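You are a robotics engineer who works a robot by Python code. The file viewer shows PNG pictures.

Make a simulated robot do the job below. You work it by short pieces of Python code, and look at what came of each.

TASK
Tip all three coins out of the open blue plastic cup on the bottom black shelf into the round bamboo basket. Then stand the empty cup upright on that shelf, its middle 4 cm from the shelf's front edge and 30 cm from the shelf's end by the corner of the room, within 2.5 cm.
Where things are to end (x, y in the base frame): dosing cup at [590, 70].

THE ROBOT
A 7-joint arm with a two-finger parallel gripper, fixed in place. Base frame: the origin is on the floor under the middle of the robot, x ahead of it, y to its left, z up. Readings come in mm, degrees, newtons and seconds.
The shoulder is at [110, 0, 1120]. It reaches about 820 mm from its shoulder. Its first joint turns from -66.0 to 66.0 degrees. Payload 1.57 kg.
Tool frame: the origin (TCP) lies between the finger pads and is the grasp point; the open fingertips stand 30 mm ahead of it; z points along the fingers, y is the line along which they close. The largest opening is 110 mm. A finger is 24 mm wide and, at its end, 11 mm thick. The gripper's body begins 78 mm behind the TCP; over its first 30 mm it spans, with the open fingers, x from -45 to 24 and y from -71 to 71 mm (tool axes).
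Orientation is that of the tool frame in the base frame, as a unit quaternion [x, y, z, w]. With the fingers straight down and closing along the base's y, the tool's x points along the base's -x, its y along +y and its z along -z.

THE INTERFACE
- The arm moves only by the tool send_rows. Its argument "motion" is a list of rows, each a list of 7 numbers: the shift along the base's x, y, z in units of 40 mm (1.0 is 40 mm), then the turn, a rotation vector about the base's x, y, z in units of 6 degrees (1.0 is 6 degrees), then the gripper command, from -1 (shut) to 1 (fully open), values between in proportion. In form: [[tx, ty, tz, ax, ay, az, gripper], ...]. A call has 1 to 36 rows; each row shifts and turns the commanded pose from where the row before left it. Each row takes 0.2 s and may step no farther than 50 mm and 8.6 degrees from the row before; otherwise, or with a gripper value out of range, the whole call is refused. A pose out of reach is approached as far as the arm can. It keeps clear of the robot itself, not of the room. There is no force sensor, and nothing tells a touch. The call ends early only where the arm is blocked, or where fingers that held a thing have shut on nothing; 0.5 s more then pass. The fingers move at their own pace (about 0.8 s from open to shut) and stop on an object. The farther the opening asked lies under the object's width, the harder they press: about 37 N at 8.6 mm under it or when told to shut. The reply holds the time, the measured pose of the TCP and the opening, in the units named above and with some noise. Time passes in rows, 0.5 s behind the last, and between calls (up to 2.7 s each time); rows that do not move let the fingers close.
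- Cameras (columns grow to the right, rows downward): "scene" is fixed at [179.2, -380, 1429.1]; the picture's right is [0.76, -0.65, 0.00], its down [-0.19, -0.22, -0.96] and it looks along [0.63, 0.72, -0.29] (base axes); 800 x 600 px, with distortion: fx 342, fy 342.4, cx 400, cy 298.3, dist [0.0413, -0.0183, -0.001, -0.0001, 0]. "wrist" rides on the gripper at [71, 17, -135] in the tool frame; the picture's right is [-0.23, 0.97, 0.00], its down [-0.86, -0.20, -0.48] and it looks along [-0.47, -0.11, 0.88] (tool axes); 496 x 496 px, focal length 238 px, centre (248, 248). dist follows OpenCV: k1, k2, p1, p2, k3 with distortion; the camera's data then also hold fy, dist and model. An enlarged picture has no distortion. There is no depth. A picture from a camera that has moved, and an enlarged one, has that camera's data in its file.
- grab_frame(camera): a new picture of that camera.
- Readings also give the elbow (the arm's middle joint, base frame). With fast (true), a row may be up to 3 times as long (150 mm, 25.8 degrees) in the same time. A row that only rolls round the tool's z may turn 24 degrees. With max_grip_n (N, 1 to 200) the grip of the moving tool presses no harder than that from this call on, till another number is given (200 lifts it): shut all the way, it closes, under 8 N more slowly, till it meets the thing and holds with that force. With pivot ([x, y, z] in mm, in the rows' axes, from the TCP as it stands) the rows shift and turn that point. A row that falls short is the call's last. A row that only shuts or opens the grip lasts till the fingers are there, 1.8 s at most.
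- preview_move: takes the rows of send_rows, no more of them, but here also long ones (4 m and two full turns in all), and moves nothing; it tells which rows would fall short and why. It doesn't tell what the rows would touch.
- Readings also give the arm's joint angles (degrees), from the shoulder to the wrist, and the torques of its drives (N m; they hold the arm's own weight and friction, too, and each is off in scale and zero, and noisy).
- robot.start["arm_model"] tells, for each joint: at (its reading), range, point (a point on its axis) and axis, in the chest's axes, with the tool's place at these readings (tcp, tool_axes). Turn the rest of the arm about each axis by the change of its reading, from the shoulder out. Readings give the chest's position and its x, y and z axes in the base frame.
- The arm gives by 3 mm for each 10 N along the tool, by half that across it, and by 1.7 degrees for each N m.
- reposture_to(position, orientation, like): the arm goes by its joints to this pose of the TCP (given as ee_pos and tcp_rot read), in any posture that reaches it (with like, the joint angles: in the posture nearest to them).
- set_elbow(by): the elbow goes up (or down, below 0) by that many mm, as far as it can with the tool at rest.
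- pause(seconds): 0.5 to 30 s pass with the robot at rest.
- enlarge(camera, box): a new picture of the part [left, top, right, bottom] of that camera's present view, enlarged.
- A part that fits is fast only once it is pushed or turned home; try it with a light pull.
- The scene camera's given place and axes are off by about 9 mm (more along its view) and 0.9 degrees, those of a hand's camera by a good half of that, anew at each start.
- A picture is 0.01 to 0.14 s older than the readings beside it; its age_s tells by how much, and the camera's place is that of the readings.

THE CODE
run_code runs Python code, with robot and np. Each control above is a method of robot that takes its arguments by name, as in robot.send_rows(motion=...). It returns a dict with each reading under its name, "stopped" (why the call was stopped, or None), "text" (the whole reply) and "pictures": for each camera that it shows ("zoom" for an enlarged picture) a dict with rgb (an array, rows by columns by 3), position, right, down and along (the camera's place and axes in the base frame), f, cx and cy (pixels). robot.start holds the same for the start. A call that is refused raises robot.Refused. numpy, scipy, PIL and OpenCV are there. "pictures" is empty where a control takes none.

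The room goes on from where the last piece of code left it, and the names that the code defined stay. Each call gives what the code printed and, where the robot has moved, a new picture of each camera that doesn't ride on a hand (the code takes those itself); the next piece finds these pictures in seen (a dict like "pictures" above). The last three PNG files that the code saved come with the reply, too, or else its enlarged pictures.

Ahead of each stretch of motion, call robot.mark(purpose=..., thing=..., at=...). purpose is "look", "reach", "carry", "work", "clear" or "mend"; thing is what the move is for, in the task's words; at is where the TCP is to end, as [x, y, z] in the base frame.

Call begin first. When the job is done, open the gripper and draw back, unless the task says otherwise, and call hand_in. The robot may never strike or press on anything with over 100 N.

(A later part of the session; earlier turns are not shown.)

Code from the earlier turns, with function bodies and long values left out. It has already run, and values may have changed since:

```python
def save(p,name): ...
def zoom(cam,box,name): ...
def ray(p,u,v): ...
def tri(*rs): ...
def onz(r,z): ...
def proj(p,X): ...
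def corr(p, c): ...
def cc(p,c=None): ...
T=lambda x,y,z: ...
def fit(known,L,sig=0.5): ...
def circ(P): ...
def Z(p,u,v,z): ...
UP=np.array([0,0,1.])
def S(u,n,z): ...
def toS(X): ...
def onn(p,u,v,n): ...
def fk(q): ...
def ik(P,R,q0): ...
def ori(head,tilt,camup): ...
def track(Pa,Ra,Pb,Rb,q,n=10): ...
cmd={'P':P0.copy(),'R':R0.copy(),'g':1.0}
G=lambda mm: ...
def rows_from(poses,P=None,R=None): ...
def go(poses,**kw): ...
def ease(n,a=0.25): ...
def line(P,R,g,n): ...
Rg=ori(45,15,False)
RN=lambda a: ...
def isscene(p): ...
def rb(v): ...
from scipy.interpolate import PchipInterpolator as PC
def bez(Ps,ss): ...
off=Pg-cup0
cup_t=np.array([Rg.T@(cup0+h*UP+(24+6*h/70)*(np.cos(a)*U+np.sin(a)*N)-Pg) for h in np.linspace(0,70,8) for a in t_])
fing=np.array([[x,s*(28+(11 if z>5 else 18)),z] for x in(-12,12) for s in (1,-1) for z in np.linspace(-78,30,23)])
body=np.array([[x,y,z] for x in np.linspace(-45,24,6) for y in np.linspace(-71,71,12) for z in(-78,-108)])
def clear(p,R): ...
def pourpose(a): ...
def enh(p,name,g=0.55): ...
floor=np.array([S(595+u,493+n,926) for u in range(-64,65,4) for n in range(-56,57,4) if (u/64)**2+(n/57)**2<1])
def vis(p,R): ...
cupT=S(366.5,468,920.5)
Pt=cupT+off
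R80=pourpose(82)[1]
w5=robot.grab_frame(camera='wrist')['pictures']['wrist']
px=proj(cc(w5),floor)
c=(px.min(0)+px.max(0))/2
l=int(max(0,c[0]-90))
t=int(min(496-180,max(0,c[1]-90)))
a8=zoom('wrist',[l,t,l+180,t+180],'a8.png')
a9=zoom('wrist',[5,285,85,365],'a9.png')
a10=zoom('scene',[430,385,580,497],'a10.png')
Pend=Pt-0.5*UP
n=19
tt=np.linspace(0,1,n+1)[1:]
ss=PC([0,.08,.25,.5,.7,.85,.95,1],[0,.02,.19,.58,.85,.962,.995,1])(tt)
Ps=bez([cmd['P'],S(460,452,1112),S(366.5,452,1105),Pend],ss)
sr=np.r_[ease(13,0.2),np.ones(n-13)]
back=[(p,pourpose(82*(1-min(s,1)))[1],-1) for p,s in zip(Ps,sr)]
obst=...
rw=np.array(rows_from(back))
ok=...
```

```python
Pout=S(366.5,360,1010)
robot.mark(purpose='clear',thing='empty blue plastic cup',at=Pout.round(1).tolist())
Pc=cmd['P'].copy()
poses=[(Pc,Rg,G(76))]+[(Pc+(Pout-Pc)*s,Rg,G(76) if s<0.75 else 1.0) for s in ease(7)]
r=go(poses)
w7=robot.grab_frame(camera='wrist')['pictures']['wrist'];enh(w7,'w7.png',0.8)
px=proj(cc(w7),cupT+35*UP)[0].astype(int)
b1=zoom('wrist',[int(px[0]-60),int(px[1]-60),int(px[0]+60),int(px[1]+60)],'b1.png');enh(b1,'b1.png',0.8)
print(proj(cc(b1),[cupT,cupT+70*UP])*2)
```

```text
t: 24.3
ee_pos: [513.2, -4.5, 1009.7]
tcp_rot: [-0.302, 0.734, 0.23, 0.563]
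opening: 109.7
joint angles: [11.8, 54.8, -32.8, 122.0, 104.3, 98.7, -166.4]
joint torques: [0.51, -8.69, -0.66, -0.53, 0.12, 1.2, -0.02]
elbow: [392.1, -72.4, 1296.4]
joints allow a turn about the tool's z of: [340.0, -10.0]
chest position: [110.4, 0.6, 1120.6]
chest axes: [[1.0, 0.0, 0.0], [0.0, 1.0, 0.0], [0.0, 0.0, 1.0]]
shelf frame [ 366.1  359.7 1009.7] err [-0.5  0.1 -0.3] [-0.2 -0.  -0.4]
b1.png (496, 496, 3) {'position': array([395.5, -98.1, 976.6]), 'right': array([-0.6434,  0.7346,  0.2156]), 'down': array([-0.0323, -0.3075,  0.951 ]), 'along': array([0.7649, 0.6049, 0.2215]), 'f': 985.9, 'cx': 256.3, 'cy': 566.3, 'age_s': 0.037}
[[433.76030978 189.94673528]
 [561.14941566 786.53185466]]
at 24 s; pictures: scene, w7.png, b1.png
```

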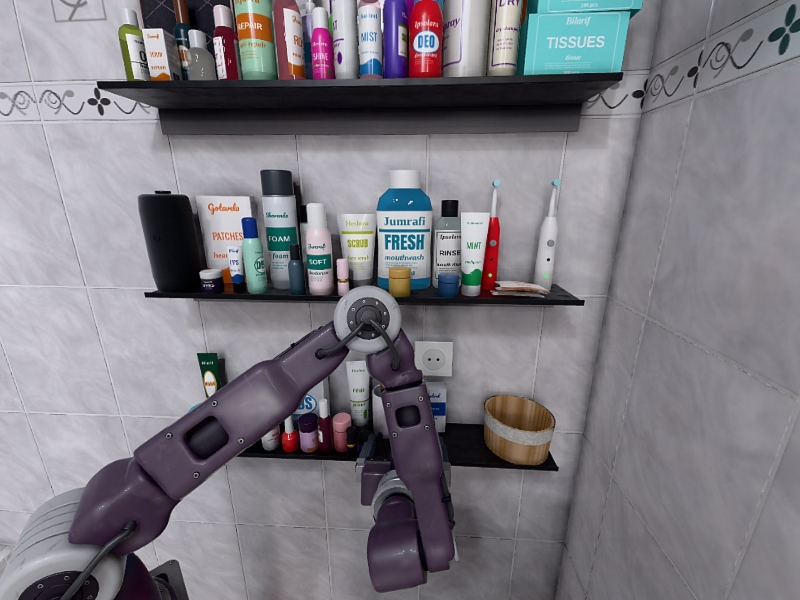

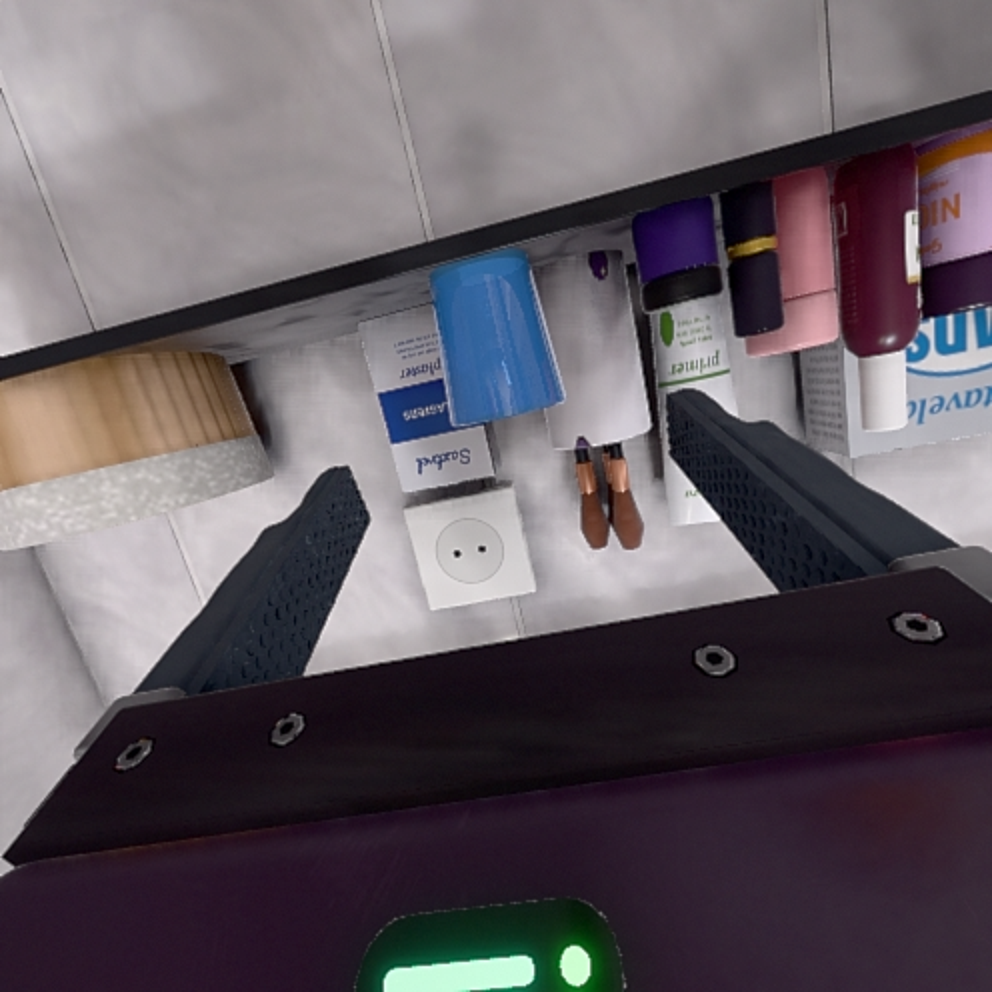

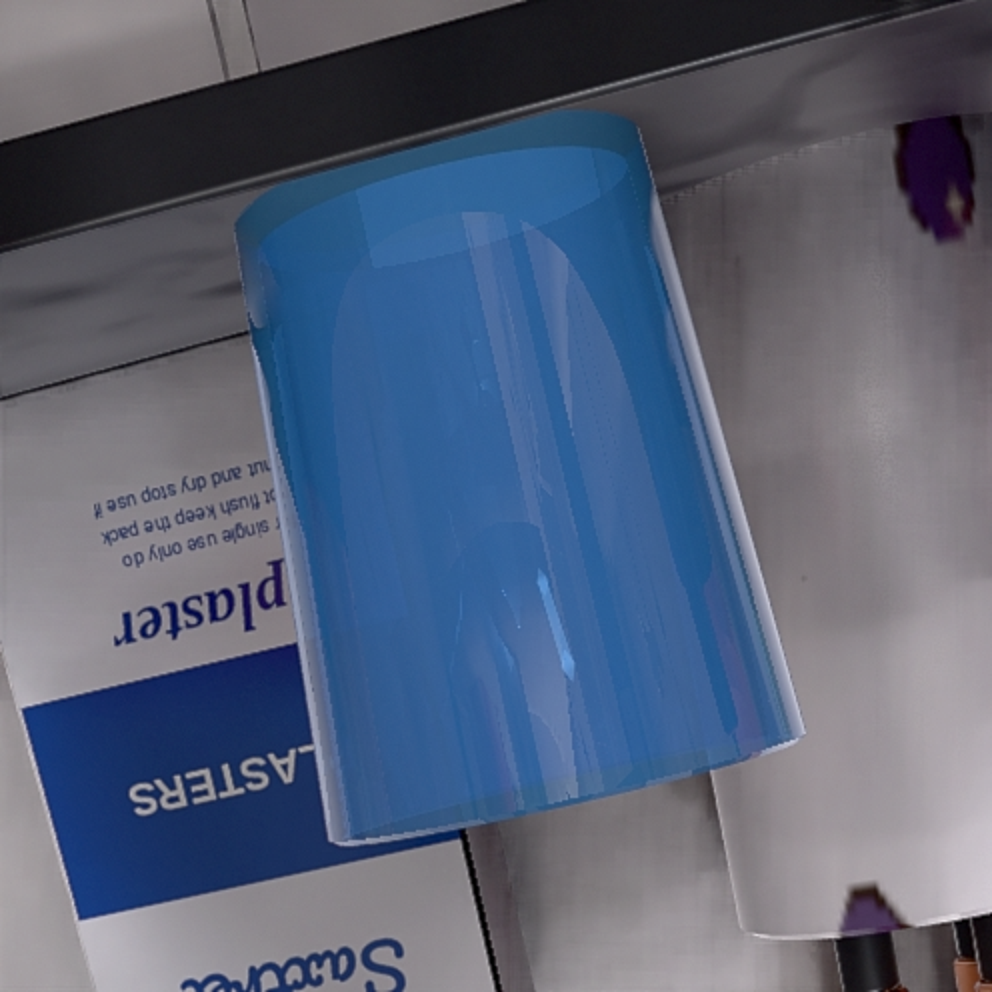

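Request:
hand_in()

```text
Handed in.
```

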